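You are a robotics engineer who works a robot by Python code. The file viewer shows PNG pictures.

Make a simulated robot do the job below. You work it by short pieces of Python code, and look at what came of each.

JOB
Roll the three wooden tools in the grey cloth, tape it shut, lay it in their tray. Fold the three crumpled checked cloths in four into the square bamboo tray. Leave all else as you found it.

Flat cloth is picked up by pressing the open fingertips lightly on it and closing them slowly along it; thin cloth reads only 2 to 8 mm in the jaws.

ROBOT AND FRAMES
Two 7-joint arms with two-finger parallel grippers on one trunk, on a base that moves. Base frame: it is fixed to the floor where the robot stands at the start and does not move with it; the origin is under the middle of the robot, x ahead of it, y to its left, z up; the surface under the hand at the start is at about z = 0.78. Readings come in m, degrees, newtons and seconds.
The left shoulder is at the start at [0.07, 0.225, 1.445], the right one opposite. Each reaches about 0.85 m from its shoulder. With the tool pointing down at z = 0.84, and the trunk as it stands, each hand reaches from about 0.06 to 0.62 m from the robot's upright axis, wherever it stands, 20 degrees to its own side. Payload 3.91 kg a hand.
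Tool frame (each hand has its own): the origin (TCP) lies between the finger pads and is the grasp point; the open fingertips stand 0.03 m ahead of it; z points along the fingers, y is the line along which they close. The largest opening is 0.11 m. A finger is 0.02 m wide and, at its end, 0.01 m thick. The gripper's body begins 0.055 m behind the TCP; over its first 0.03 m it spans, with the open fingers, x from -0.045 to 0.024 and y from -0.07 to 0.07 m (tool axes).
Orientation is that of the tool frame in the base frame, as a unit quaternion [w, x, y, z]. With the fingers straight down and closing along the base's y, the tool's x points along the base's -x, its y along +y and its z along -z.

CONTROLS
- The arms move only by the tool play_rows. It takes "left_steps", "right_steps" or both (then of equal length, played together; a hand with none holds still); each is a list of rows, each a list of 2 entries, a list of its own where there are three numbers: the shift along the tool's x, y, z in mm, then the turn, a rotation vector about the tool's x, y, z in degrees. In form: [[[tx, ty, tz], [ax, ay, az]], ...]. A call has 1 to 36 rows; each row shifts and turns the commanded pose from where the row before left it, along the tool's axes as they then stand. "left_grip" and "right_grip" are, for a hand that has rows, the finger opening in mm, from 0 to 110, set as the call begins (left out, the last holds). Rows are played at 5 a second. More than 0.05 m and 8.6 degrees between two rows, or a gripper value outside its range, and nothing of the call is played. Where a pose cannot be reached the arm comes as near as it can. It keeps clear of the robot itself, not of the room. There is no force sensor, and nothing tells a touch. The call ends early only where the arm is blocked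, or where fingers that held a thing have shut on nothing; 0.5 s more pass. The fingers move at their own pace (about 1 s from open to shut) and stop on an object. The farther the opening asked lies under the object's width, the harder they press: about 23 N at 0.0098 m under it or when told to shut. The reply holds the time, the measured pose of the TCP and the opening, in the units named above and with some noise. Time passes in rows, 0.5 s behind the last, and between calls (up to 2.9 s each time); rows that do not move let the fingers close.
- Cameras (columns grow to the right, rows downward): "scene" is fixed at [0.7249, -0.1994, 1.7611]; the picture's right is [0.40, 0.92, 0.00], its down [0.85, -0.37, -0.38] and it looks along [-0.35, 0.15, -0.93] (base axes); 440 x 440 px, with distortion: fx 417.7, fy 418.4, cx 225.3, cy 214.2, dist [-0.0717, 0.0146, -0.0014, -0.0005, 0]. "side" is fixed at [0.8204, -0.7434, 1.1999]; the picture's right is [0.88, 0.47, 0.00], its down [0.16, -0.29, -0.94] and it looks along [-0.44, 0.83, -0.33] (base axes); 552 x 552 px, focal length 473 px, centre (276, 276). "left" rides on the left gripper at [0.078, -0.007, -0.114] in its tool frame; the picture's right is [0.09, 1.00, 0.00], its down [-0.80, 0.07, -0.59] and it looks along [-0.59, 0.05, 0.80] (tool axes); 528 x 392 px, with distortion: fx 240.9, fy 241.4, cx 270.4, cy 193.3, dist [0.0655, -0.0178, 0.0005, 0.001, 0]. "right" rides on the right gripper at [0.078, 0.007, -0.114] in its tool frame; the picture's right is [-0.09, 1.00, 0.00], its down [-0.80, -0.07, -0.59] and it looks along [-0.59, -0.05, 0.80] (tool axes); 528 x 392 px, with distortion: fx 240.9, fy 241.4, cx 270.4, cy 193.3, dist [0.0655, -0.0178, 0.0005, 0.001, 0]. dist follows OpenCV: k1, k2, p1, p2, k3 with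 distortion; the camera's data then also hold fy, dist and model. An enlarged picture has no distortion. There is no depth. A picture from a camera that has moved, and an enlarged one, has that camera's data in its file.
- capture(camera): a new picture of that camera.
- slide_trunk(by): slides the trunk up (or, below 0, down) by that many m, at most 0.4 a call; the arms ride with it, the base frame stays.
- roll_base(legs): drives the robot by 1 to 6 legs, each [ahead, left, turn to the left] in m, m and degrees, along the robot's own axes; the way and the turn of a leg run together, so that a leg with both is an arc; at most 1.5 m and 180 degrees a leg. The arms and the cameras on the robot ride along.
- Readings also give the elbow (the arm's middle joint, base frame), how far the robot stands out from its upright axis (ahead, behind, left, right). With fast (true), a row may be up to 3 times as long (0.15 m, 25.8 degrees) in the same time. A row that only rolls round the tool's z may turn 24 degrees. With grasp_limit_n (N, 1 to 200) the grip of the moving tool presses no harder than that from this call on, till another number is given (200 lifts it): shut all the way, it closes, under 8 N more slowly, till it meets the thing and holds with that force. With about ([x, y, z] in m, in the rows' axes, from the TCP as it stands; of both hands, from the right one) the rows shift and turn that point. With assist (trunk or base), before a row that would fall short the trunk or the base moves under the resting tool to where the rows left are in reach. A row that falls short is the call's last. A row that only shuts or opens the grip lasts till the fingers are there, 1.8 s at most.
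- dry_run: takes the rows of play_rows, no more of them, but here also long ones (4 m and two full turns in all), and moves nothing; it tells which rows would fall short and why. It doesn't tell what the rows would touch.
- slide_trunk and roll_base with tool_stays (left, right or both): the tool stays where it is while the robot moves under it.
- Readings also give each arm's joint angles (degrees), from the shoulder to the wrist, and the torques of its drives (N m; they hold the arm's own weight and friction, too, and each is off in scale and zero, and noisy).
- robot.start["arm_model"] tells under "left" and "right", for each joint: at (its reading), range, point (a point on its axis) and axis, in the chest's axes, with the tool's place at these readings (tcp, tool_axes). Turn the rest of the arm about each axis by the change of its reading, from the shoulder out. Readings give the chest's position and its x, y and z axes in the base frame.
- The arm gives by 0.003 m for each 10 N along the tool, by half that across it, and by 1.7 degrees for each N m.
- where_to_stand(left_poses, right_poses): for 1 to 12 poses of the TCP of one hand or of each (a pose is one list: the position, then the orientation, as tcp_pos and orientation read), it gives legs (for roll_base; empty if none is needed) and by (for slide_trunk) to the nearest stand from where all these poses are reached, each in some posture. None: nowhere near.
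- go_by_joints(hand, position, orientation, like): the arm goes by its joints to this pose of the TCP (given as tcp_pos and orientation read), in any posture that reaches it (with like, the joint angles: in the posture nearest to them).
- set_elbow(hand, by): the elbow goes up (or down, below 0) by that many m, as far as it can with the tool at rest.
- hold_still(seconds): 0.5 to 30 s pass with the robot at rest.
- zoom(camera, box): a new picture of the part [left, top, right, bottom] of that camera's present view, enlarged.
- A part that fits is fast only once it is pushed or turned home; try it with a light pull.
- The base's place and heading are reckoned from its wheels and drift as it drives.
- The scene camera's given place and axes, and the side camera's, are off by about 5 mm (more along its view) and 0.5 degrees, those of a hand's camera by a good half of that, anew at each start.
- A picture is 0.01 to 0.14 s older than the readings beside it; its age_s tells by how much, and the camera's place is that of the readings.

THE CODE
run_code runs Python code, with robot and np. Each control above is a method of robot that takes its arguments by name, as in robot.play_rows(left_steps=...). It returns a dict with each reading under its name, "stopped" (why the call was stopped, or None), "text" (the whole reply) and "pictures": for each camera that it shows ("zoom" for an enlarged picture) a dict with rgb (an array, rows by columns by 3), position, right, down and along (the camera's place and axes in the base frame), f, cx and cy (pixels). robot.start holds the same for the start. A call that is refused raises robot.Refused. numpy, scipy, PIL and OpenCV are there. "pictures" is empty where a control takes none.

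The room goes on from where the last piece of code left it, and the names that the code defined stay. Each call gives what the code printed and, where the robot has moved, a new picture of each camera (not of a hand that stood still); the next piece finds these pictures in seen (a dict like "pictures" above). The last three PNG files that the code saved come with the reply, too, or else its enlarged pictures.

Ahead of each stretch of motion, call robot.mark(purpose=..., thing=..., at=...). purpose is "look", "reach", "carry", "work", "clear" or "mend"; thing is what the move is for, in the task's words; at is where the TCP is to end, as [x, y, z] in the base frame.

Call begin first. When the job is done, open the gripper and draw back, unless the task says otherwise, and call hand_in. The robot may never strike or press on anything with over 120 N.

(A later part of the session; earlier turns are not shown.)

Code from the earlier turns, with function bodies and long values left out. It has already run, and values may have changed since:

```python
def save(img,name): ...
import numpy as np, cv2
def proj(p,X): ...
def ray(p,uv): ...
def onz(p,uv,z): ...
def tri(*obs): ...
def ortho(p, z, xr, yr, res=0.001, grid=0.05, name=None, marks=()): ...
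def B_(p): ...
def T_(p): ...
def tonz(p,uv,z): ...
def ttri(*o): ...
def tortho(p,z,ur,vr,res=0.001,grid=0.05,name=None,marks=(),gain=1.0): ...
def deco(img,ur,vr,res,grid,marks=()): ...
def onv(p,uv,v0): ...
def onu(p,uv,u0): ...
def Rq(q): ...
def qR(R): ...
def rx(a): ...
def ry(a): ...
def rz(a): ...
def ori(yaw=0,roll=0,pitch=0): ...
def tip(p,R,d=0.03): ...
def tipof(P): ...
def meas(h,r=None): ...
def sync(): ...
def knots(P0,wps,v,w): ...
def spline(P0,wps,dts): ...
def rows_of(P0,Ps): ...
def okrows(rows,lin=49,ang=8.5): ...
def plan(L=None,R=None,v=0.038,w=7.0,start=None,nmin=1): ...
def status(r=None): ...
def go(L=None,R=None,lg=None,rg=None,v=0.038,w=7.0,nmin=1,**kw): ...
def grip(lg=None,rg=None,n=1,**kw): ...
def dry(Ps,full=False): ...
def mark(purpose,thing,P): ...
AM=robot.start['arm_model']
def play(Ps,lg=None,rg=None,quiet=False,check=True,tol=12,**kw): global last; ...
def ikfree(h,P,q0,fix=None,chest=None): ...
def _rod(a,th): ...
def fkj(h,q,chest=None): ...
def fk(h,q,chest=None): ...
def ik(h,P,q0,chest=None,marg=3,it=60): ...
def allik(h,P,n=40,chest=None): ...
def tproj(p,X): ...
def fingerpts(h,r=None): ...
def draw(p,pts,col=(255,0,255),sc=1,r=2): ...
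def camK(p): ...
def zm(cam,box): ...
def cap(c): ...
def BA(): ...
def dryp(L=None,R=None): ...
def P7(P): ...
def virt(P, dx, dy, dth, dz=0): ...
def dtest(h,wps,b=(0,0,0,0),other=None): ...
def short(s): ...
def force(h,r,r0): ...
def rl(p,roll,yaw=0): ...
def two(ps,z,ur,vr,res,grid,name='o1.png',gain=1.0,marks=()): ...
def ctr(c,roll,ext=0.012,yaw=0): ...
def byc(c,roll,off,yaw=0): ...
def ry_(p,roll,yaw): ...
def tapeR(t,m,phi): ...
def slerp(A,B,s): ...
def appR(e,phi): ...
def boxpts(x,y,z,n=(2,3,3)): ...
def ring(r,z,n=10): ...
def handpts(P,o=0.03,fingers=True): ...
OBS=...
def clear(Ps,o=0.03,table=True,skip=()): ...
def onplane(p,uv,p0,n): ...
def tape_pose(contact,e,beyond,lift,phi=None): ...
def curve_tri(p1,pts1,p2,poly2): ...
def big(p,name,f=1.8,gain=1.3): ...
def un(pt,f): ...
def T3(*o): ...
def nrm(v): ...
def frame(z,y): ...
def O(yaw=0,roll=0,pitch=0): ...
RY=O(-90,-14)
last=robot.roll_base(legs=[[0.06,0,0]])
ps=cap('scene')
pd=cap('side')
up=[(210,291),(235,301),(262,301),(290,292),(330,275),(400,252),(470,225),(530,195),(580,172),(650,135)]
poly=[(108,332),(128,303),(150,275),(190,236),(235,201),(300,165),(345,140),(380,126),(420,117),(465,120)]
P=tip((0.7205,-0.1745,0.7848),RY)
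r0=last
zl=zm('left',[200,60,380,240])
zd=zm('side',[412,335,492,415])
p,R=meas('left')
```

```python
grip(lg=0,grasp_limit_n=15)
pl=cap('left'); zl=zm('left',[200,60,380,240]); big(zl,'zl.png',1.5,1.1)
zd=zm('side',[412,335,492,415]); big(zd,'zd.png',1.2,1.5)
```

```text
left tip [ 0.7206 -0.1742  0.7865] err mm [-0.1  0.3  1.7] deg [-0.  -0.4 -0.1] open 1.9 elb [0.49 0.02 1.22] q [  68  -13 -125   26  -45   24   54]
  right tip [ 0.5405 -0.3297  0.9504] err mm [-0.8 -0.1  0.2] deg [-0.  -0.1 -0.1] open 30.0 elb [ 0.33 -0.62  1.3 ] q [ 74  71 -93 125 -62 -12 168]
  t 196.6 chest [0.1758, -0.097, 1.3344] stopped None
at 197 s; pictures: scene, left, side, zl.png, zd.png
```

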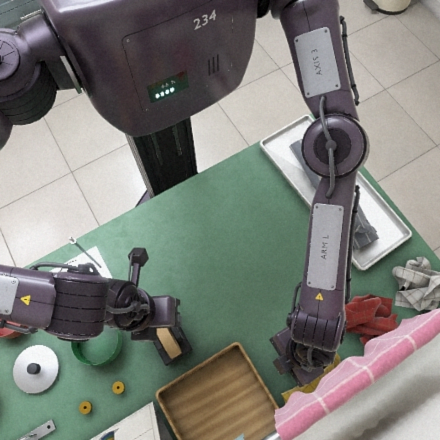

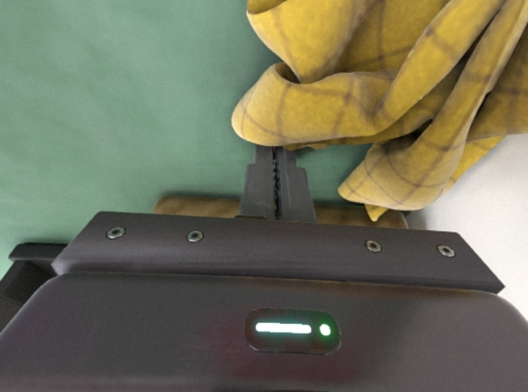

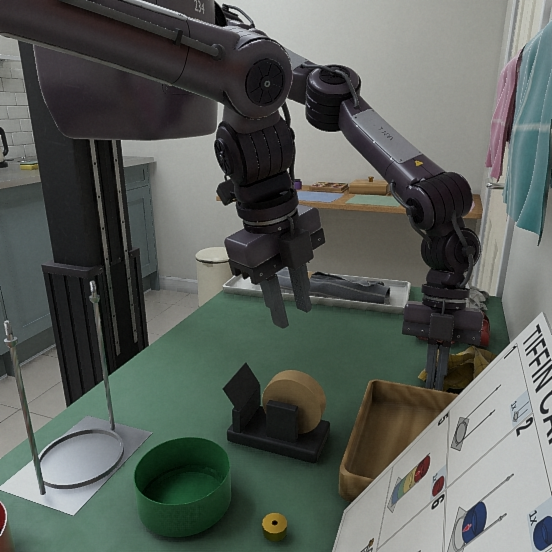

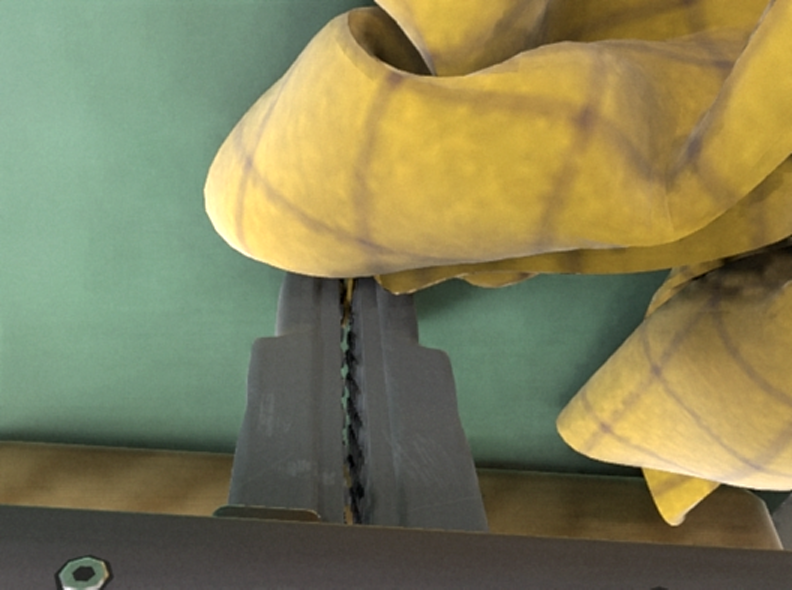

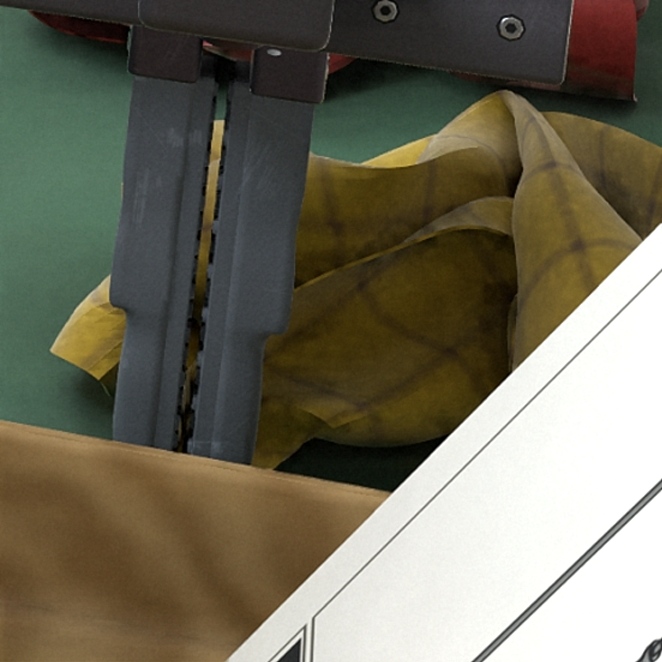

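```python
def LW(vv,zz,rl,uu=0.55): return [tip((0.70,-0.168,0.86),O(-90,-16)),tip((0.62,-0.12,1.02),O(-90,rl*0.6)),tip((uu,vv,zz),O(-90,rl))]
for vv,zz,rl in [(-0.03,1.22,-30),(-0.03,1.22,-45),(-0.03,1.22,-60),(-0.05,1.2,-45)]:
    print(vv,zz,rl,dtest('left',LW(vv,zz,rl)))
for P in [tip((0.53,-0.22,0.97),O(-90,60)),tip((0.53,-0.22,0.97),O(-90,75)),tip((0.50,-0.22,0.97),O(-110,60)),tip((0.50,-0.22,0.97),O(-120,50,30))]:
    print(dtest('right',[P]))
    clear({'right':[P]})
```

```text
-0.03 1.22 -30 ok
-0.03 1.22 -45 ok
-0.03 1.22 -60 ok
-0.05 1.2 -45 ok
right hand would fall short: row 1 (row 1: joint 5, 7 at its end (1 is at the shoulder); short 
clear mm {'right': {'bodyz': 190}}
right hand would fall short: row 1 (row 1: joint 5, 7 at its end (1 is at the shoulder); short 
clear mm {'right': {'bodyz': 163}}
right hand would fall short: row 1 (row 1: joint 5, 7 at its end (1 is at the shoulder); short 
clear mm {'right': {'bodyz': 185}}
right hand would fall short: row 1 (row 1: joint 5, 7 at its end (1 is at the shoulder); short 
clear mm {'right': {'bodyz': 195}}
at 197 s; pictures: scene, side
```

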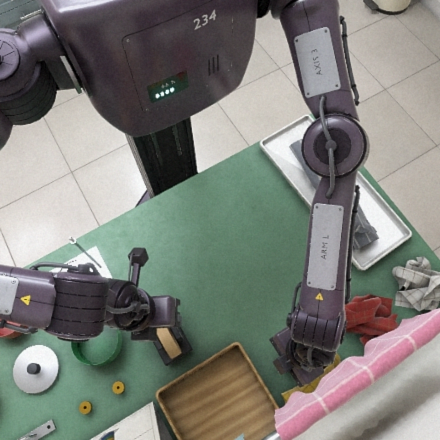

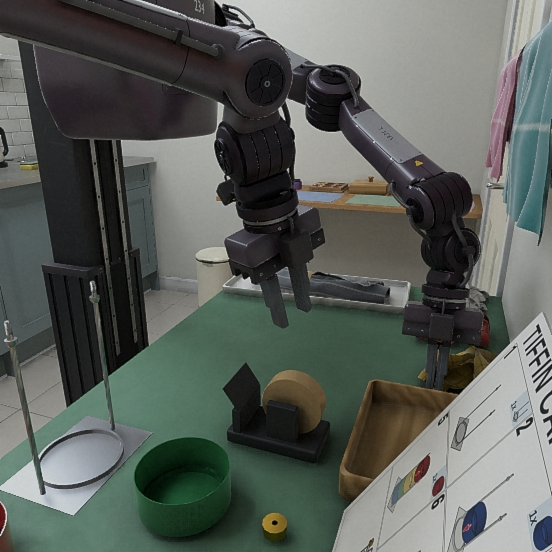

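```python
print(AM['right']['range']); print(AM['left']['range'])
qr=np.array(last['right_joint angles']); print(qr)
np.set_printoptions(suppress=True,linewidth=160)
for nm,P in [('v-90',tip((0.53,-0.22,0.97),O(-90,0))),('r30',tip((0.53,-0.22,0.97),O(-90,30))),('r60',tip((0.53,-0.22,0.97),O(-90,60))),('r90',tip((0.53,-0.18,0.97),O(-90,90))),('r60b',tip((0.53,-0.12,0.97),O(-90,60))),('az-120',tip((0.53,-0.15,0.97),rz(-30)@O(-90,60))),('az-150',tip((0.53,-0.15,0.97),rz(-60)@O(-90,60)))]:
    print(nm)
    q,e=ik('right',P,qr); print('   near',np.round(q),round(e,1),np.round(fk('right',q)[2][3],2))
    for q in allik('right',P,25): print('    ',np.round(q),'elb',np.round(fk('right',q)[2][3],2),'wr',np.round(fk('right',q)[2][5],2))
```

```text
[[-66.0, 170.0], [-23.0, 147.0], [-147.0, 147.0], [2.0, 144.0], [-84.0, 84.0], [-115.0, 115.0], [-172.0, 172.0]]
[[-66.0, 170.0], [-23.0, 147.0], [-147.0, 147.0], [2.0, 144.0], [-84.0, 84.0], [-115.0, 115.0], [-172.0, 172.0]]
[ 73.6  71.4 -93.3 124.6 -61.7 -12.4 167.7]
v-90
   near [  -9.   -0.  -19.  124.   -8. -112.  116.] 21.0 [ 0.2  -0.34  1.03]
     [ 124.   11. -144.  121.  -36.   10.  -83.] elb [ 0.48 -0.39  1.49] wr [ 0.53 -0.22  1.19]
r30
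   near [-18.  -6.   8. 125. -81. -64. 169.] 92.6 [ 0.15 -0.32  1.04]
     [ 113.   50. -143.  123.  -26.    8. -115.] elb [ 0.42 -0.57  1.4 ] wr [ 0.53 -0.33  1.16]
     [  71.   62.  -91.  121.  -55.    0. -126.] elb [ 0.38 -0.6   1.28] wr [ 0.53 -0.33  1.16]
     [  29.   50.  -38.  118.  -81.  -12. -134.] elb [ 0.34 -0.57  1.16] wr [ 0.53 -0.33  1.16]
     [ -56.  144.   20.  124.   -8.   10. -107.] elb [ 0.44 -0.52  1.45] wr [ 0.53 -0.33  1.16]
r60
   near [ -4.  33.  -2.  96. -81.  11. 169.] 67.3 [ 0.23 -0.51  1.08]
     [  96.   64. -141.  113.   -4.   30. -131.] elb [ 0.37 -0.61  1.33] wr [ 0.53 -0.41  1.08]
     [  72.   71. -110.  112.  -20.   29. -139.] elb [ 0.34 -0.62  1.29] wr [ 0.53 -0.41  1.08]
     [  32.   69.  -62.  111.  -39.   26. -148.] elb [ 0.3  -0.62  1.23] wr [ 0.53 -0.41  1.08]
     [   1.   39.   -8.  105.  -81.    7. -164.] elb [ 0.25 -0.53  1.1 ] wr [ 0.53 -0.41  1.08]
r90
   near [  3.  31. -15.  79. -81.  35. 169.] 65.3 [ 0.26 -0.5   1.08]
     [  71.   46. -143.   90.   53.   46. -109.] elb [ 0.42 -0.56  1.25] wr [ 0.53 -0.4   0.97]
     [  27.   58.  -70.   94.  -18.   54. -151.] elb [ 0.31 -0.59  1.18] wr [ 0.53 -0.4   0.97]
     [  10.   48.  -40.   91.  -50.   47. -169.] elb [ 0.28 -0.56  1.13] wr [ 0.53 -0.4   0.97]
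r60b
   near [-10.   5.   2. 104. -81. -19. 169.] 65.9 [ 0.19 -0.37  1.04]
     [  91.   48. -137.  114.    5.   17. -121.] elb [ 0.44 -0.56  1.32] wr [ 0.53 -0.31  1.08]
     [  72.   56. -111.  113.  -13.   16. -130.] elb [ 0.4  -0.58  1.27] wr [ 0.53 -0.31  1.08]
     [  43.   57.  -75.  112.  -33.   13. -140.] elb [ 0.35 -0.59  1.2 ] wr [ 0.53 -0.31  1.08]
     [  20.   48.  -44.  110.  -52.    7. -149.] elb [ 0.31 -0.56  1.14] wr [ 0.53 -0.31  1.08]
az-120
   near [-27. -20.  20. 123. -81. -42. 169.] 48.0 [ 0.12 -0.25  1.07]
     [  85.   57. -144.  127.   23.  -13. -121.] elb [ 0.4  -0.59  1.3 ] wr [ 0.43 -0.31  1.08]
     [  63.   66. -117.  128.   10.  -12. -128.] elb [ 0.35 -0.61  1.26] wr [ 0.43 -0.32  1.08]
     [  45.   68.  -96.  128.    3.  -11. -131.] elb [ 0.32 -0.62  1.24] wr [ 0.43 -0.32  1.08]
     [  15.   66.  -63.  128.   -8.  -12. -137.] elb [ 0.27 -0.61  1.2 ] wr [ 0.43 -0.32  1.08]
     [ -10.   54.  -32.  127.  -24.  -13. -145.] elb [ 0.21 -0.58  1.15] wr [ 0.43 -0.32  1.08]
     [ -24.   13.    1.  125.  -62.  -25. -164.] elb [ 0.12 -0.41  1.06] wr [ 0.43 -0.32  1.08]
az-150
   near [-52. -20.  -9. 132. -25. -32. 154.] 0.0 [ 0.02 -0.24  1.15]
     [  62.   42. -137.  130.   65.  -47. -141.] elb [ 0.42 -0.54  1.21] wr [ 0.36 -0.25  1.08]
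     [ -18.   43.  -51.  132.   26.  -32. -169.] elb [ 0.17 -0.54  1.11] wr [ 0.36 -0.25  1.08]
     [-44.   7. -20. 133.  -5. -30. 169.] elb [ 0.03 -0.38  1.11] wr [ 0.36 -0.25  1.08]
     [-52. -20.  -9. 132. -25. -32. 154.] elb [ 0.02 -0.24  1.15] wr [ 0.36 -0.25  1.08]
at 197 s; pictures: none, as the robot has not moved
```

```python
for P in [tip((0.53,-0.22,0.97),O(90,60)),tip((0.53,-0.12,0.95),O(90,60)),tip((0.53,-0.12,0.95),O(90,80)),tip((0.50,-0.22,0.97),rz(-30)@O(90,60)),tip((0.53,-0.12,0.95),rz(-30)@O(90,60)),tip((0.53,-0.12,0.95),rz(30)@O(90,60)),tip((0.53,-0.12,0.95),rz(-60)@O(90,60)),tip((0.45,-0.24,0.99),rz(-30)@O(90,60))]:
    print(dtest('right',[P]),np.round(ik('right',P,[72,70,-110,112,-20,29,40])[0]))
    clear({'right':[P]})
print(T_(np.array(pd['position'])),T_(np.array(ps['position'])))
```

```text
ok [  72.   71. -110.  112.  -20.   29.   41.]
clear mm {'right': {'bodyz': 163}}
ok [  67.   55. -109.  110.  -13.   17.   47.]
clear mm {'right': {'bodyz': 143}}
ok [  55.   53. -108.   99.    5.   37.   45.]
clear mm {'right': {'disproll': 28, 'plate': 15, 'bodyz': 87}}
ok [  58.   82. -115.  131.    8.    0.   45.]
clear mm {'right': {'bodyz': 163}}
ok [  55.   59. -110.  124.   11.  -15.   50.]
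clear mm {'right': {'bodyz': 143}}
ok [  77.   38. -112.   90.  -33.   45.   31.]
clear mm {'right': {'towels': 37, 'bodyz': 143}}
ok [  38.   43. -113.  124.   56.  -43.   30.]
clear mm {'right': {'bodyz': 143}}
ok [  57.   94. -120.  139.    7.    4.   38.]
clear mm {'right': {'rod1': 2, 'bodyz': 183}}
[ 0.7119 -0.8479  1.1999] [ 0.6911 -0.2959  1.7611]
at 197 s; pictures: scene, side
```

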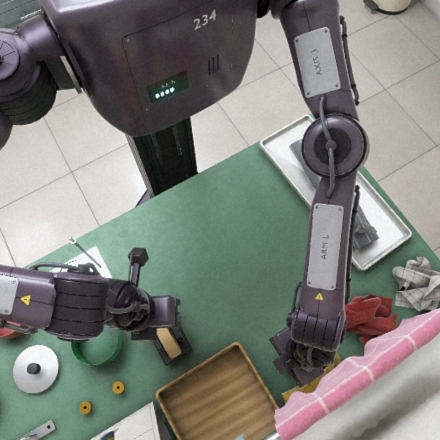

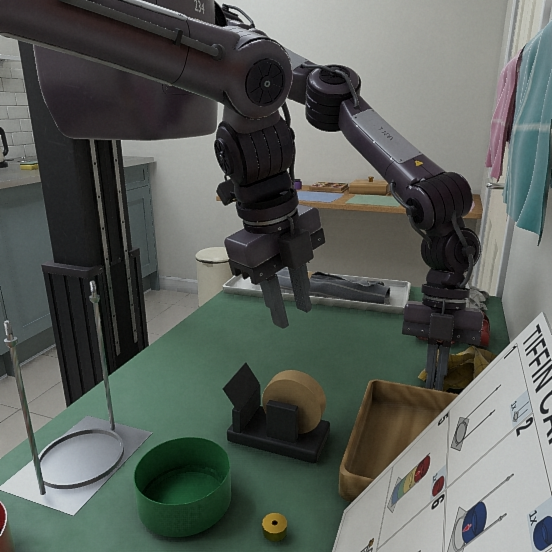

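```python
L=[tip((0.70,-0.168,0.86),O(-90,-16))+(0.03,),tip((0.62,-0.115,1.02),O(-90,-22)),tip((0.55,-0.04,1.21),O(-90,-30))+(0.033,)]
Rr=[tip((0.505,-0.215,0.97),rz(-15)@O(90,60))]
Ps=plan(L,Rr); clear(Ps); print(len(Ps['left']))
mark('carry','yellow checked cloth',L[-1])
play(Ps,lg=0,rg=40,grasp_limit_n=25)
pl=cap('left'); pr=cap('right'); ps=cap('scene'); pd=cap('side')
```

```text
clear mm {'left': {'btrayL': 38, 'towels': 0, 'bodyz': 94}, 'right': {'bodyz': 163}}
18
  left tip [ 0.5484 -0.0393  1.21  ] err mm [-1.7  0.7  0. ] deg [ 0.2 -0.1  0.2] open 1.9 elb [0.39 0.35 1.4 ] q [112  58 -87 125 -70  31  80]
  right tip [ 0.5046 -0.2146  0.97  ] err mm [-0.6  0.5  0.1] deg [-0.2 -0.2 -0.2] open 39.9 elb [ 0.28 -0.63  1.29] q [  56   80 -103  125   -9   13   43]
  t 201.4 chest [0.1741, -0.0954, 1.3343] stopped None
at 202 s; pictures: scene, right, left, side
```

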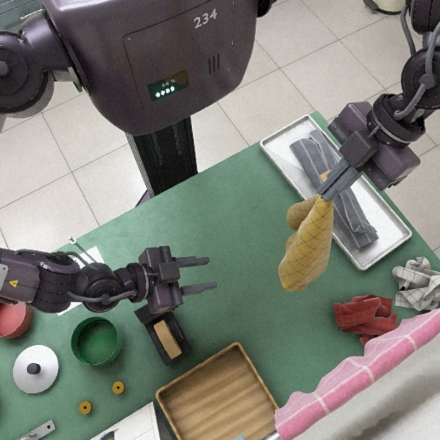

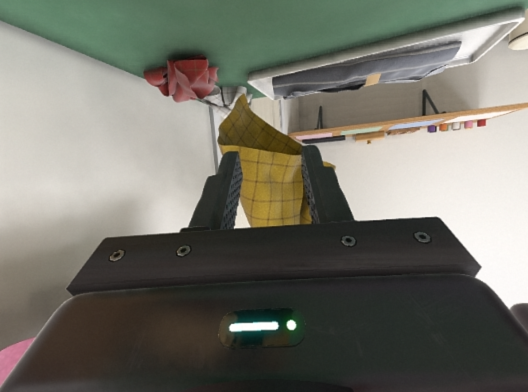

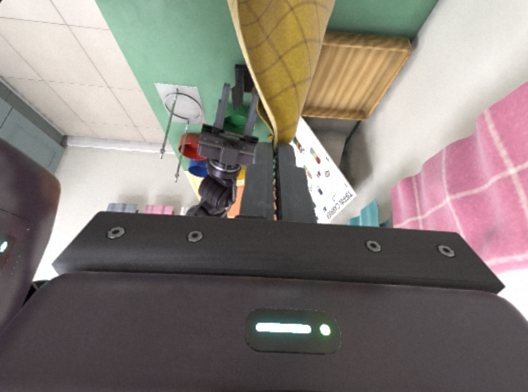

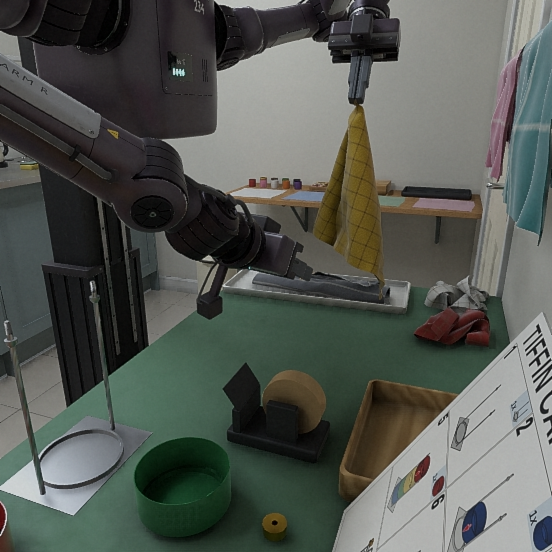

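```python
zd=zm('side',[250,95,460,305]); big(zd,'zd.png',1.6,1.6)
zs=zm('scene',[250,175,370,295]); big(zs,'zs.png',1.8,1.1)
zr=zm('right',[180,80,350,240]); big(zr,'zr.png',1.6,1.5)
```

```text
at 205 s; pictures: zd.png, zs.png, zr.png
```

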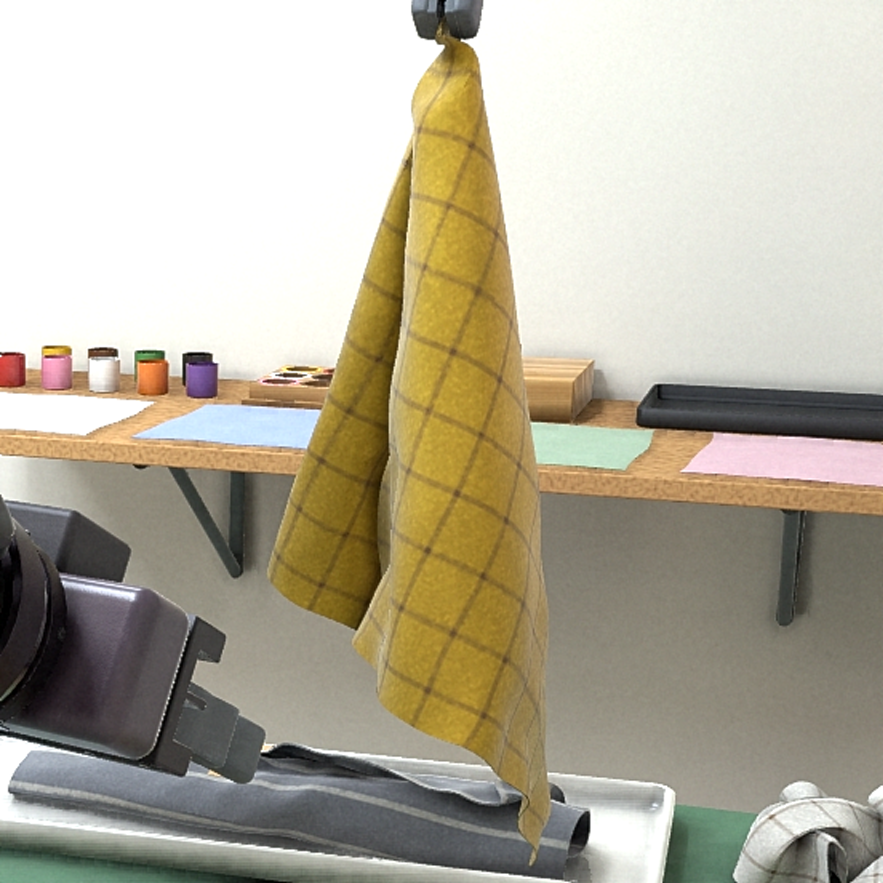

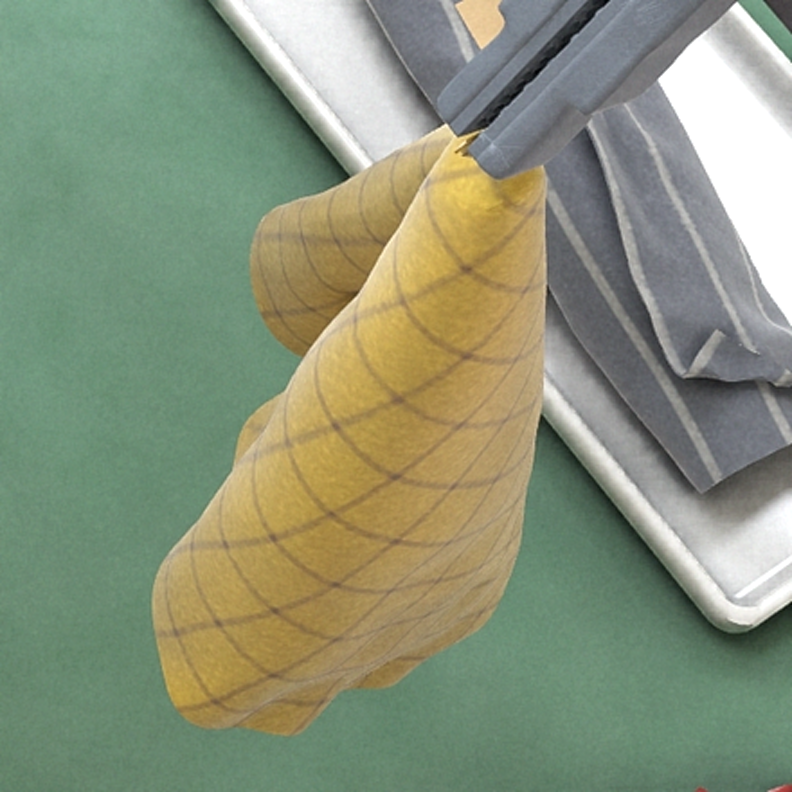

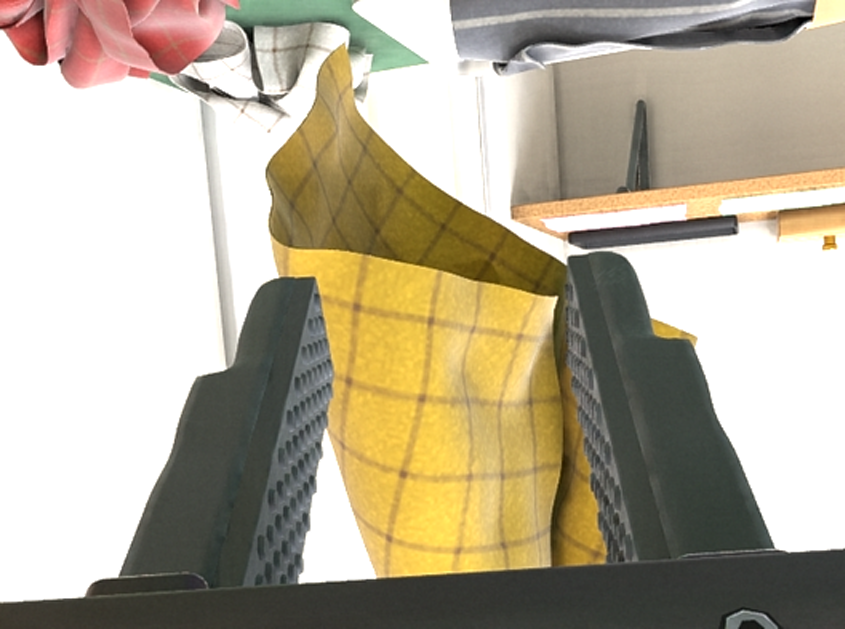

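```python
print('corner',T3((zr,(557,296),1.6),(zd,(353,645),1.6)))
print('bottom',T3((zr,(346,44),1.6),(zd,(531,863),1.6)))
zd2=zm('side',[310,190,380,270]); big(zd2,'zd.png',1.5,1.8)
zr2=zm('right',[230,130,320,220]); big(zr2,'zr.png',1.8,1.1)
zl=zm('left',[200,0,360,170]); big(zl,'zl.png',1.8,1.2)
```

```text
corner (array([ 0.5213, -0.0393,  0.9599]), [0.9, 0.9])
bottom (array([ 0.6015, -0.0156,  0.8584]), [1.1, 1.1])
at 205 s; pictures: zd.png, zr.png, zl.png
```

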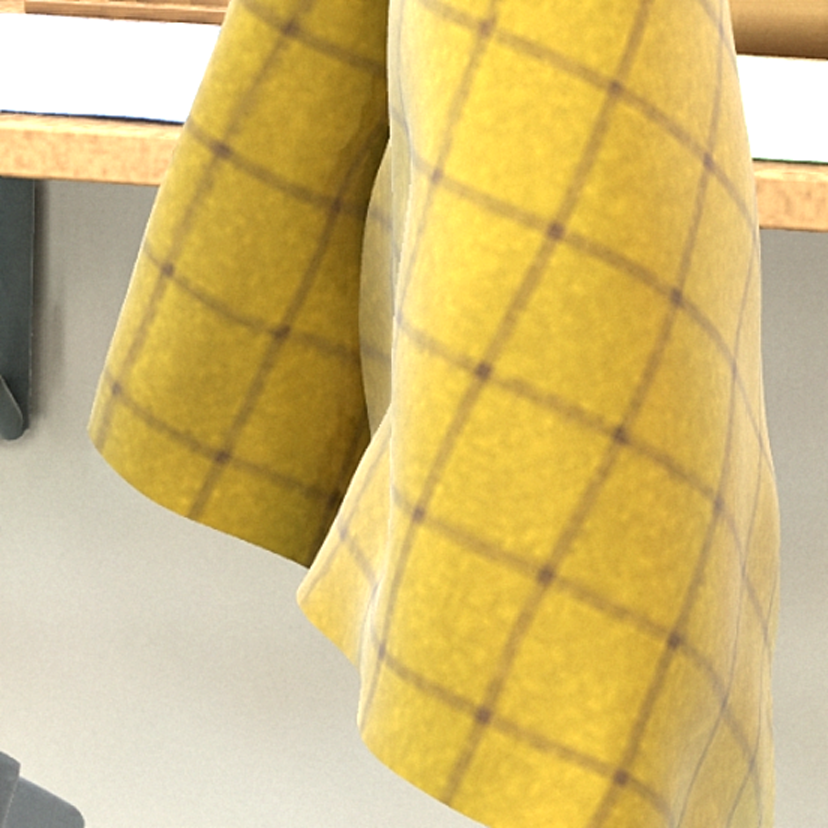

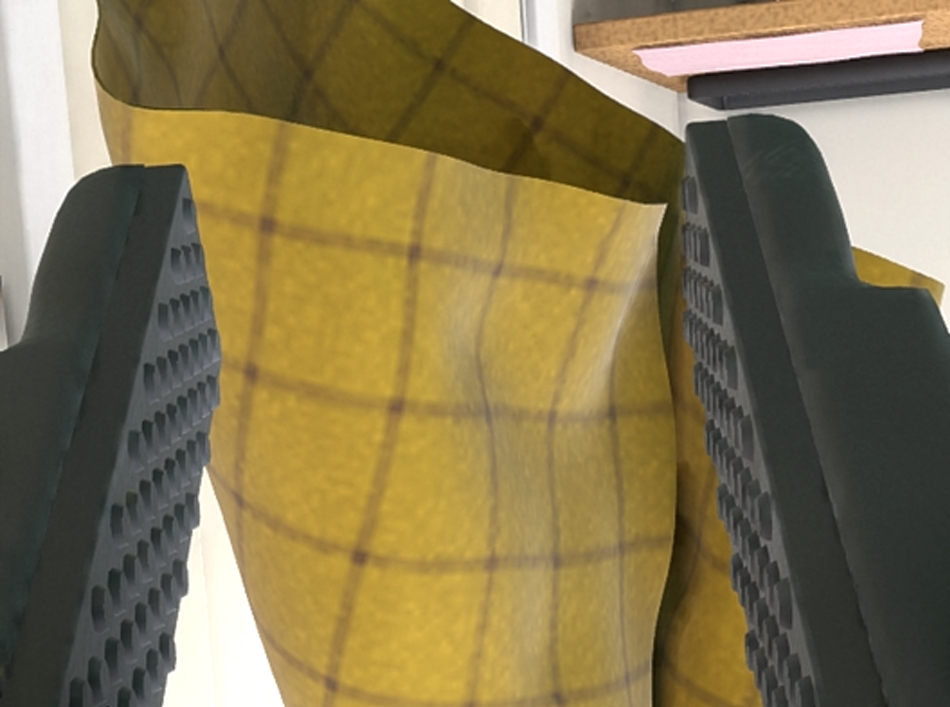

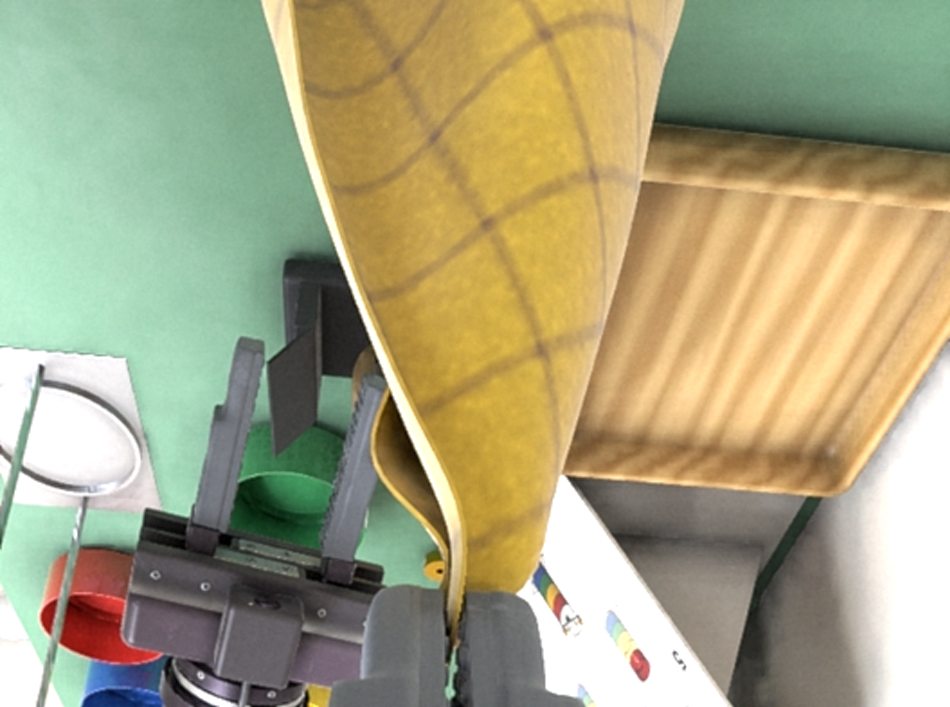

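```python
for a,b in [((667,205),(297,595)),((592,287),(343,535)),((415,252),(381,653)),((267,226),(483,716)),((397,407),(418,513)),((250,370),(546,574)),((280,121),(448,802)),((359,557),(400,318))]:
    print(a,T3((zr2,a,1.8),(zd2,b,1.5)))
poly=[(297,595),(325,632),(358,668),(357,720),(372,752),(448,802)]
E=curve_tri(zr2,[un(q,1.8) for q in [(625,200),(570,186),(510,173),(470,163),(432,152)]],zd2,[un(q,1.5) for q in poly])
poly=[(297,595),(325,545),(350,485),(370,438),(362,370),(358,300),(362,230),(375,175),(388,140)]
E=curve_tri(zr2,[un(q,1.8) for q in [(657,255),(660,310),(668,370),(676,430),(676,490),(668,560),(657,620)]],zd2,[un(q,1.5) for q in poly])
```

```text
(667, 205) (array([ 0.5209, -0.0383,  0.9607]), [0.4, 0.4])
(592, 287) (array([ 0.5318, -0.0504,  0.9748]), [0.7, 0.7])
(415, 252) (array([ 0.5486, -0.0937,  0.9675]), [0.8, 0.8])
(267, 226) (array([ 0.568 , -0.1048,  0.9622]), [0.8, 0.8])
(397, 407) (array([ 0.5535, -0.0929,  0.9912]), [1.0, 1.0])
(250, 370) (array([ 0.5756, -0.0975,  0.9842]), [1.2, 1.2])
(280, 121) (array([ 0.5635, -0.1069,  0.9474]), [1.1, 1.1])
(359, 557) (array([ 0.5545, -0.1016,  1.019 ]), [8.0, 8.0])
(347.0, 110.88888888888889) [ 0.526  -0.0478  0.9598] [0.0, 0.0]
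(316.44444444444446, 103.11111111111111) [ 0.5332 -0.057   0.9572] [0.0, 0.0]
(283.1111111111111, 95.88888888888889) [ 0.5396 -0.0707  0.9549] [0.0, 0.0]
(260.88888888888886, 90.33333333333333) [ 0.5425 -0.0832  0.9535] [0.0, 0.0]
(239.77777777777777, 84.22222222222221) [ 0.5461 -0.0908  0.9519] [0.0, 0.0]
(364.77777777777777, 141.44444444444443) [ 0.5245 -0.0307  0.9694] [0.0, 0.0]
(366.44444444444446, 172.0) [ 0.5267 -0.02    0.9795] [0.0, 0.0]
(370.88888888888886, 205.33333333333331) [ 0.5267 -0.0161  0.9909] [0.1, 0.1]
(375.3333333333333, 238.66666666666666) [ 0.5256 -0.0175  1.0023] [0.0, 0.0]
(375.3333333333333, 272.0) [ 0.5256 -0.0207  1.0132] [0.0, 0.0]
(370.88888888888886, 310.88888888888886) [ 0.5271 -0.0245  1.0259] [0.0, 0.0]
(364.77777777777777, 344.22222222222223) [ 0.5298 -0.0247  1.0372] [0.0, 0.0]
at 205 s; pictures: none, as the robot has not moved
```

```python
poly=[(88,430),(100,455),(130,487),(190,518),(250,543),(310,568),(360,590)]
E=curve_tri(zr2,[un(q,1.8) for q in [(943,290),(900,268),(852,248),(680,140),(620,100)]],zd2,[un(q,1.5) for q in poly])
for q in [(250,260),(262,215),(262,310),(305,357),(350,300)]:
    print(q,[np.round(tonz(zs,un(q,1.8),z),4) for z in (0.955,0.97)])
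ql=np.array(last['left_joint angles'])
for a in (30,45,60,75,90,105,120):
    for pos in [(0.58,-0.08,1.21),(0.62,-0.08,1.21)]:
        R1=rz(a)@O(-90,-30)
        print(a,pos,dtest('left',[tip(pos,R1)]),np.round(ik('left',tip(pos,R1),ql+[0,0,0,0,0,0,a*0.5])[0]))
```

```text
(523.6666666666666, 160.88888888888889) [ 0.476  -0.0143  0.9794] [0.0, 0.0]
(499.77777777777777, 148.66666666666666) [ 0.4829 -0.0211  0.9749] [0.0, 0.0]
(473.1111111111111, 137.55555555555554) [ 0.4909 -0.0227  0.9707] [0.0, 0.0]
(377.55555555555554, 77.55555555555556) [0.5243 0.0018 0.9489] [1.9, 1.9]
(344.22222222222223, 55.33333333333333) [ 0.5298 -0.013   0.9472] [8.1, 8.1]
(250, 260) [array([ 0.4775, -0.0123,  0.955 ]), array([ 0.4815, -0.0175,  0.97  ])]
(262, 215) [array([ 0.4666, -0.0001,  0.955 ]), array([ 0.4708, -0.0056,  0.97  ])]
(262, 310) [array([ 0.4937, -0.0188,  0.955 ]), array([ 0.4973, -0.0239,  0.97  ])]
(305, 357) [array([ 0.5138, -0.0162,  0.955 ]), array([ 0.5171, -0.0214,  0.97  ])]
(350, 300) [array([0.5054, 0.0071, 0.955 ]), array([0.5088, 0.0015, 0.97  ])]
30 (0.58, -0.08, 1.21) ok [113.  49. -87. 126. -68.  13. 116.]
30 (0.62, -0.08, 1.21) ok [112.  46. -89. 118. -67.  13. 110.]
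45 (0.58, -0.08, 1.21) ok [115.  45. -87. 129. -72.   6. 135.]
45 (0.62, -0.08, 1.21) ok [114.  43. -89. 121. -71.   6. 128.]
60 (0.58, -0.08, 1.21) ok [118.  39. -88. 130. -77.   2. 155.]
60 (0.62, -0.08, 1.21) ok [116.  38. -90. 122. -76.   1. 148.]
75 (0.58, -0.08, 1.21) ok [120.  34. -90. 128. -81.   2. 169.]
75 (0.62, -0.08, 1.21) ok [119.  31. -92. 121. -81.  -1. 167.]
90 (0.58, -0.08, 1.21) left hand would fall short: row 1 (row 1: joint 5, 7 at its end (1 is at the shoulder); short b [122.  32. -93. 122. -81.   7. 169.]
90 (0.62, -0.08, 1.21) left hand would fall short: row 1 (row 1: joint 5, 7 at its end (1 is at the shoulder); short b [121.  29. -95. 115. -81.   4. 169.]
105 (0.58, -0.08, 1.21) left hand would fall short: row 1 (row 1: joint 5, 7 at its end (1 is at the shoulder); short b [ 128.   26. -100.  112.  -81.   16.  169.]
105 (0.62, -0.08, 1.21) left hand would fall short: row 1 (row 1: joint 5, 7 at its end (1 is at the shoulder); short b [ 126.   22. -102.  105.  -81.   13.  169.]
120 (0.58, -0.08, 1.21) left hand would fall short: row 1 (row 1: joint 5, 7 at its end (1 is at the shoulder); short b [ 134.   16. -110.   99.  -81.   26.  169.]
120 (0.62, -0.08, 1.21) left hand would fall short: row 1 (row 1: joint 5, 7 at its end (1 is at the shoulder); short b [ 123.   13. -100.   89.  -81.   16.  169.]
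at 205 s; pictures: scene, side
```

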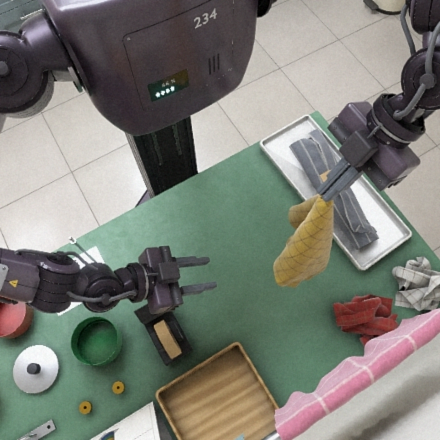

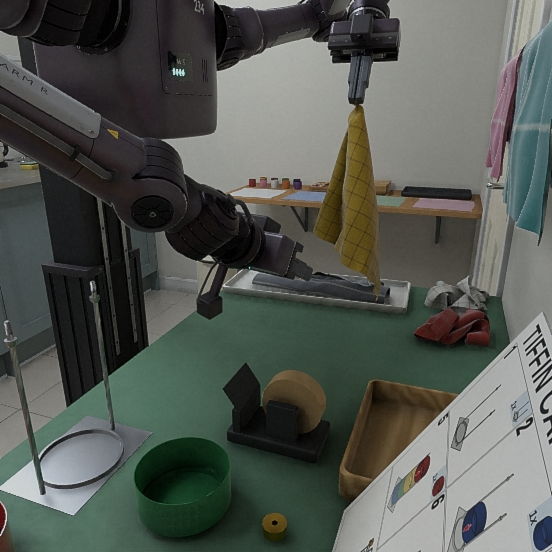

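```python
for lean in (30,20,10,0):
  for pos in [(0.54,0.0,1.21),(0.54,-0.04,1.21)]:
    W=[tip(np.array((0.55,-0.04,1.21))*(1-s)+np.array(pos)*s,rz(-180*s)@O(-90,-(30+(lean-30)*min(1,2*s)))) for s in (0.25,0.5,0.75,1)]
    q=ql.copy(); out=[]
    for P in W: q,e=ik('left',P,q); out.append(round(e))
    print(lean,pos,dtest('left',W),np.round(q),out)
```

```text
30 (0.54, 0.0, 1.21) ok [ 161.   -9. -135.  112.  -59.   58.  -92.] [0, 0, 0, 0]
30 (0.54, -0.04, 1.21) ok [ 161.  -15. -133.  107.  -57.   62.  -89.] [0, 0, 0, 0]
20 (0.54, 0.0, 1.21) ok [ 153.    7. -127.  114.  -69.   50.  -95.] [0, 0, 0, 0]
20 (0.54, -0.04, 1.21) ok [ 152.    1. -125.  109.  -68.   52.  -92.] [0, 0, 0, 0]
10 (0.54, 0.0, 1.21) ok [ 147.   21. -120.  117.  -74.   43.  -96.] [0, 0, 0, 0]
10 (0.54, -0.04, 1.21) ok [ 145.   15. -117.  113.  -72.   45.  -92.] [0, 0, 0, 0]
0 (0.54, 0.0, 1.21) ok [ 142.   34. -115.  120.  -74.   40.  -98.] [0, 0, 0, 0]
0 (0.54, -0.04, 1.21) ok [ 140.   27. -112.  117.  -72.   40.  -92.] [0, 0, 0, 0]
at 205 s; pictures: scene, side
```

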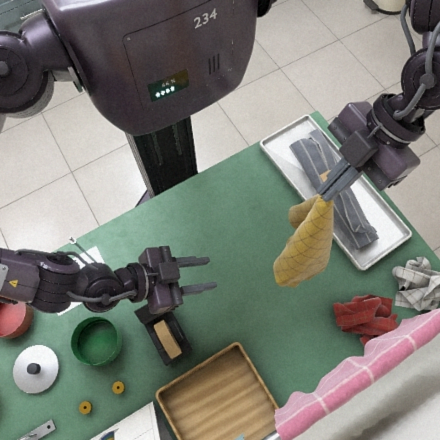

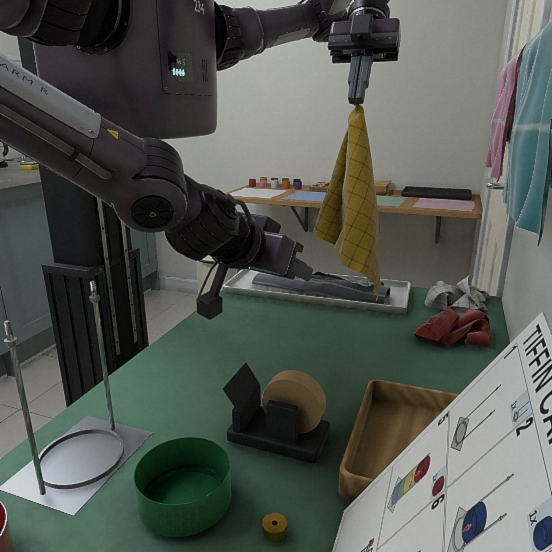

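```python
lean=20; pos=(0.54,-0.015,1.21)
W=[tip(np.array((0.55,-0.04,1.21))*(1-s)+np.array(pos)*s,rz(-180*s)@O(-90,-(30+(lean-30)*min(1,2*s)))) for s in (0.25,0.5,0.75,1)]
Ps=plan(L=W,w=8); clear(Ps); print(len(Ps['left']))
mark('work','yellow checked cloth',W[-1])
play(Ps)
robot.hold_still(seconds=1.0)
pl=cap('left'); pr=cap('right'); ps=cap('scene'); pd=cap('side')
zd=zm('side',[250,95,460,305]); big(zd,'zd.png',1.6,1.6)
zs=zm('scene',[250,175,370,295]); big(zs,'zs.png',1.8,1.1)
zr=zm('right',[180,80,350,240]); big(zr,'zr.png',1.6,1.5)
```

```text
clear mm {'left': {'towels': 34, 'bodyz': 492}}
26
  left tip [ 0.5388 -0.0149  1.2099] err mm [-1.2  0.  -0.2] deg [ 0.3 -0.1  0.3] open 1.9 elb [0.37 0.12 1.6 ] q [ 154    5 -126  114  -67   51  -92]
  right tip [ 0.5045 -0.2151  0.97  ] err mm [-0.7 -0.1  0.1] deg [-0.2 -0.1 -0.3] open 39.9 elb [ 0.28 -0.63  1.29] q [  56   80 -103  125   -9   13   43]
  t 211.2 chest [0.1739, -0.0968, 1.3347] stopped None
at 213 s; pictures: scene, left, side, zd.png, zs.png, zr.png
```

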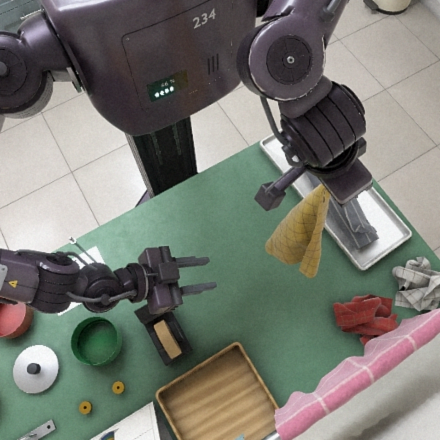

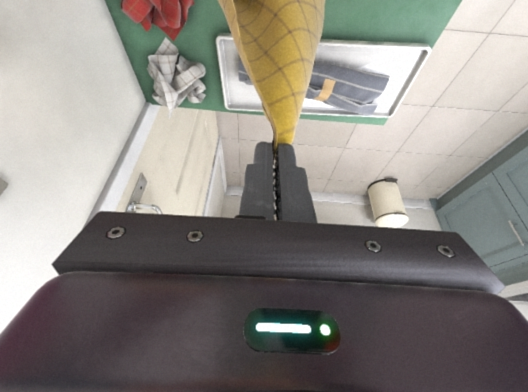

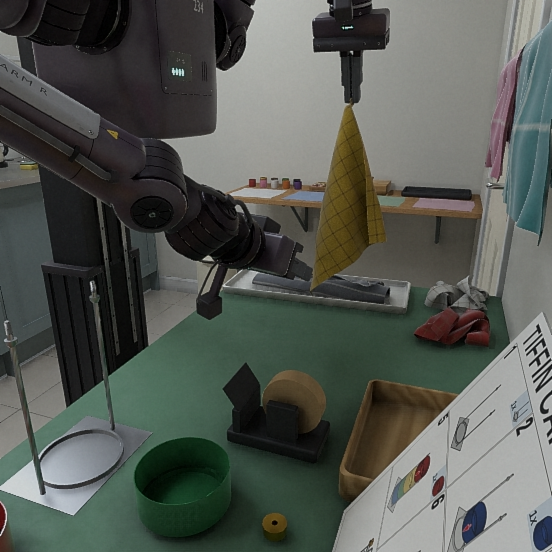

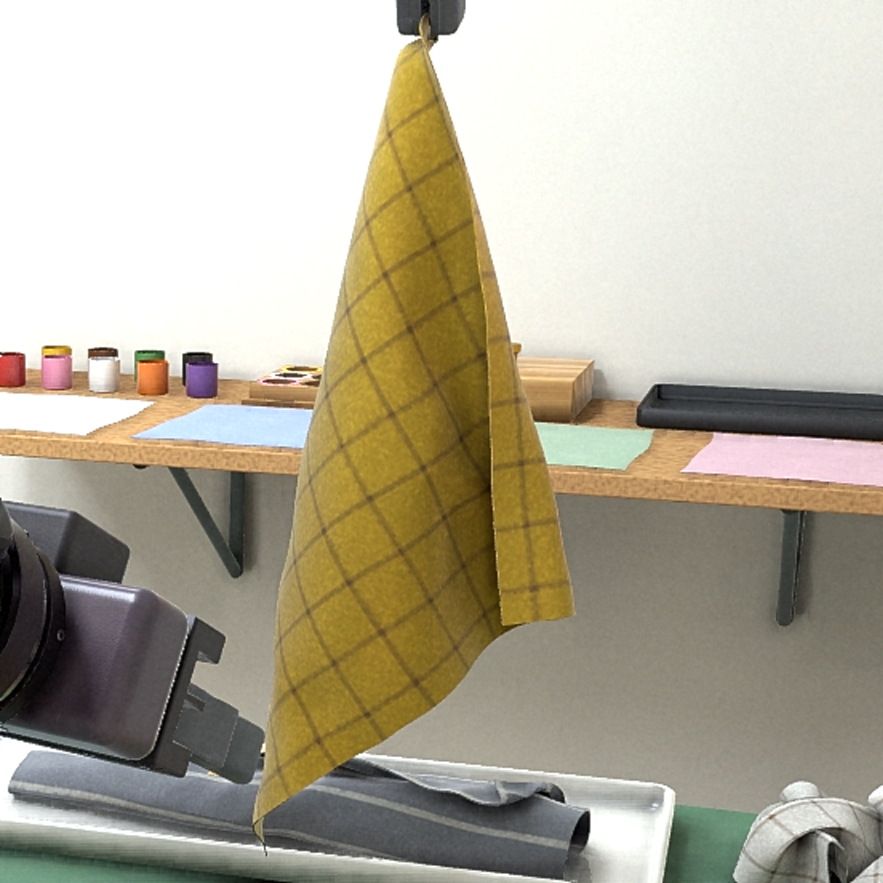

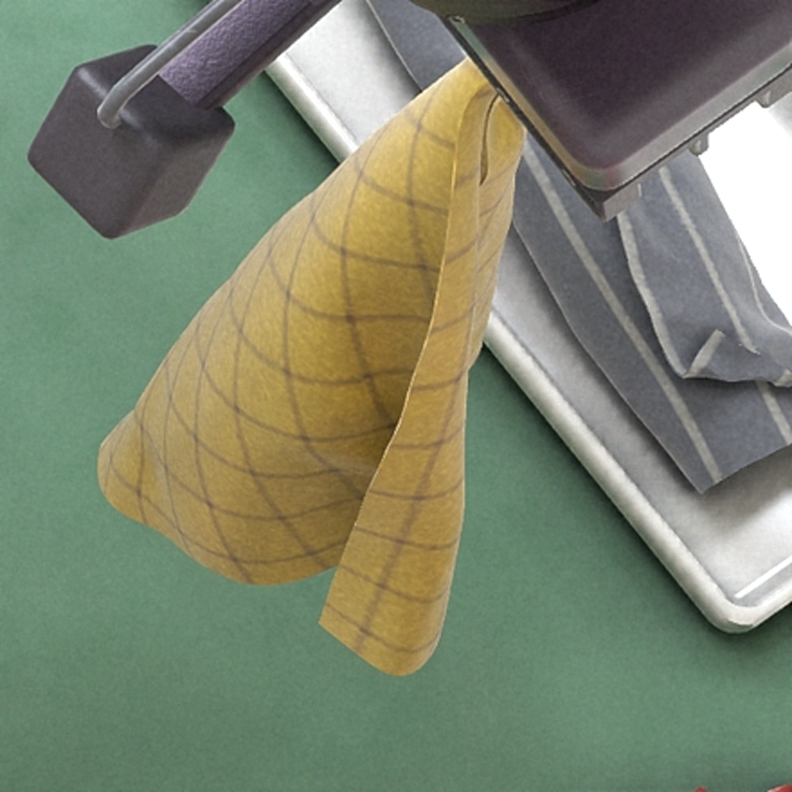

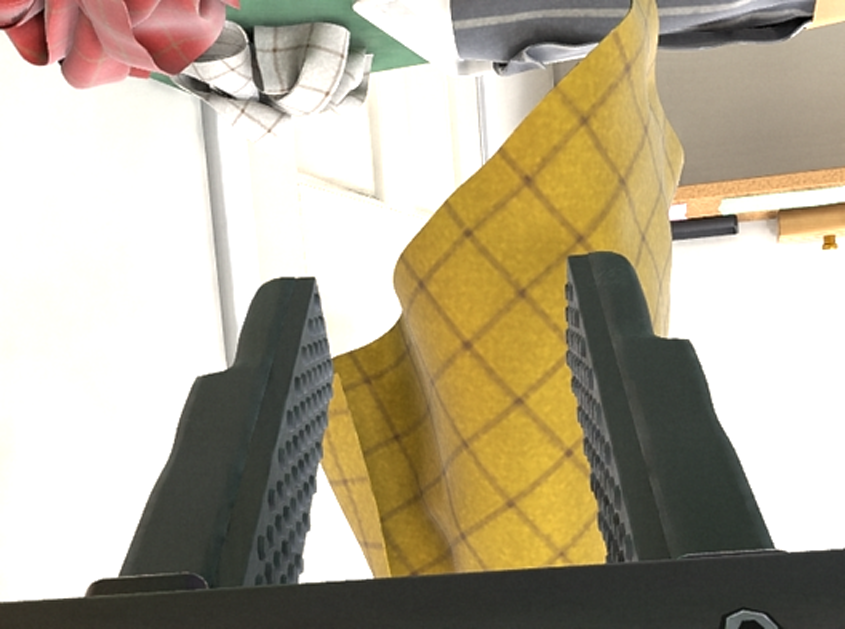

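```python
print('corner',T3((zd,(502,626),1.6),(zs,(318,622),1.8),(zr,(337,373),1.6)))
print(T3((zd,(502,626),1.6),(zs,(318,622),1.8)))
poly=[(318,622),(345,645),(372,665),(400,676),(420,668),(436,648)]
E=curve_tri(zd,[un(q,1.6) for q in [(520,623),(538,621),(556,619),(574,616)]],zs,[un(q,1.8) for q in poly])
poly=[(318,622),(340,565),(362,500),(385,450),(410,380),(430,320),(442,265)]
E2=curve_tri(zd,[un(q,1.6) for q in [(500,595),(497,535),(492,467),(490,402)]],zs,[un(q,1.8) for q in poly])
```

```text
corner (array([ 0.5904, -0.0707,  0.9822]), [0.8, 1.1, 1.8])
(array([ 0.5896, -0.0699,  0.9824]), [0.0, 0.0])
(324.8125, 389.1875) [ 0.5965 -0.0685  0.9839] [0.0, 0.0]
(336.0625, 387.9375) [ 0.6033 -0.0666  0.9849] [0.0, 0.0]
(347.3125, 386.6875) [ 0.61   -0.0638  0.9857] [0.0, 0.0]
(358.5625, 384.8125) [ 0.6161 -0.0564  0.9856] [0.0, 0.0]
(312.3125, 371.6875) [ 0.5879 -0.0689  0.9948] [0.1, 0.1]
(310.4375, 334.1875) [ 0.5847 -0.0668  1.0187] [0.0, 0.0]
(307.3125, 291.6875) [ 0.5805 -0.0641  1.0453] [0.0, 0.0]
(306.0625, 251.0625) [ 0.578  -0.0634  1.0708] [0.0, 0.0]
at 213 s; pictures: none, as the robot has not moved
```

```python
def armclear(h,Ps,q0=None):
    q=np.array(last[h+'_joint angles']) if q0 is None else q0; best={}
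    for P in Ps:
        q,e=ik(h,P,q); pts=fk(h,q)[2]
        X=np.vstack([np.linspace(pts[3],pts[5],12)])
        for k in ('rod1','rod2','towels','disproll','poster7','poster4'):
            b=np.array(OBS[k]); d=np.linalg.norm(np.maximum(0,np.maximum(b[:,0]-X,X-b[:,1])),axis=1).min()-0.06
            best[k]=min(best.get(k,9),d)
    print(h,'forearm clear mm',{k:round(v*1000) for k,v in best.items() if v<0.08},'q end',np.round(q),round(e,1))
    return q
def RH(az,roll): return rz(az-90)@O(90,roll)
for az in (45,55):
  for roll in (80,90):
    R1=RH(az,roll); G=np.array((0.602,-0.064,0.9925))
    W=[tip(G-R1[:,2]*0.04,R1),tip(G,R1)]
    W2=W+[tip((0.57,-0.15,1.04),RH(70,50)),tip((0.55,-0.20,1.07),O(90,10))]
    print(az,roll,dtest('right',W),'|',dtest('right',W2))
    Ps=plan(R=W); clear(Ps); armclear('right',Ps['right'])
for P in [tip((0.55,0.04,1.07),O(90,-10)),tip((0.42,0.04,0.86),O(90,-10)),tip((0.66,0.04,0.79),O(90,-10,20))]:
    print(dtest('left',[tip((0.55,0.04,1.07),O(90,-10)),P]))
```

```text
45 80 ok | ok
clear mm {'right': {'bodyz': 129}}
right forearm clear mm {'rod1': 52} q end [  39.   43. -100.  112.   37.  -15.   41.] 0.0
45 90 ok | ok
clear mm {'right': {'rod1': 38, 'bodyz': 105}}
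right forearm clear mm {'rod1': 24, 'rod2': 61} q end [ 34.  39. -99. 104.  45.  -2.  39.] 0.0
55 80 ok | ok
clear mm {'right': {'bodyz': 129}}
right forearm clear mm {'rod1': 68} q end [ 44.  47. -99. 110.  26.  -5.  47.] 0.0
55 90 ok | ok
clear mm {'right': {'plate': 39, 'bodyz': 105}}
right forearm clear mm {'rod1': 43, 'rod2': 73} q end [ 38.  43. -99. 103.  35.   7.  45.] 0.0
ok
ok
ok
at 213 s; pictures: scene, side
```

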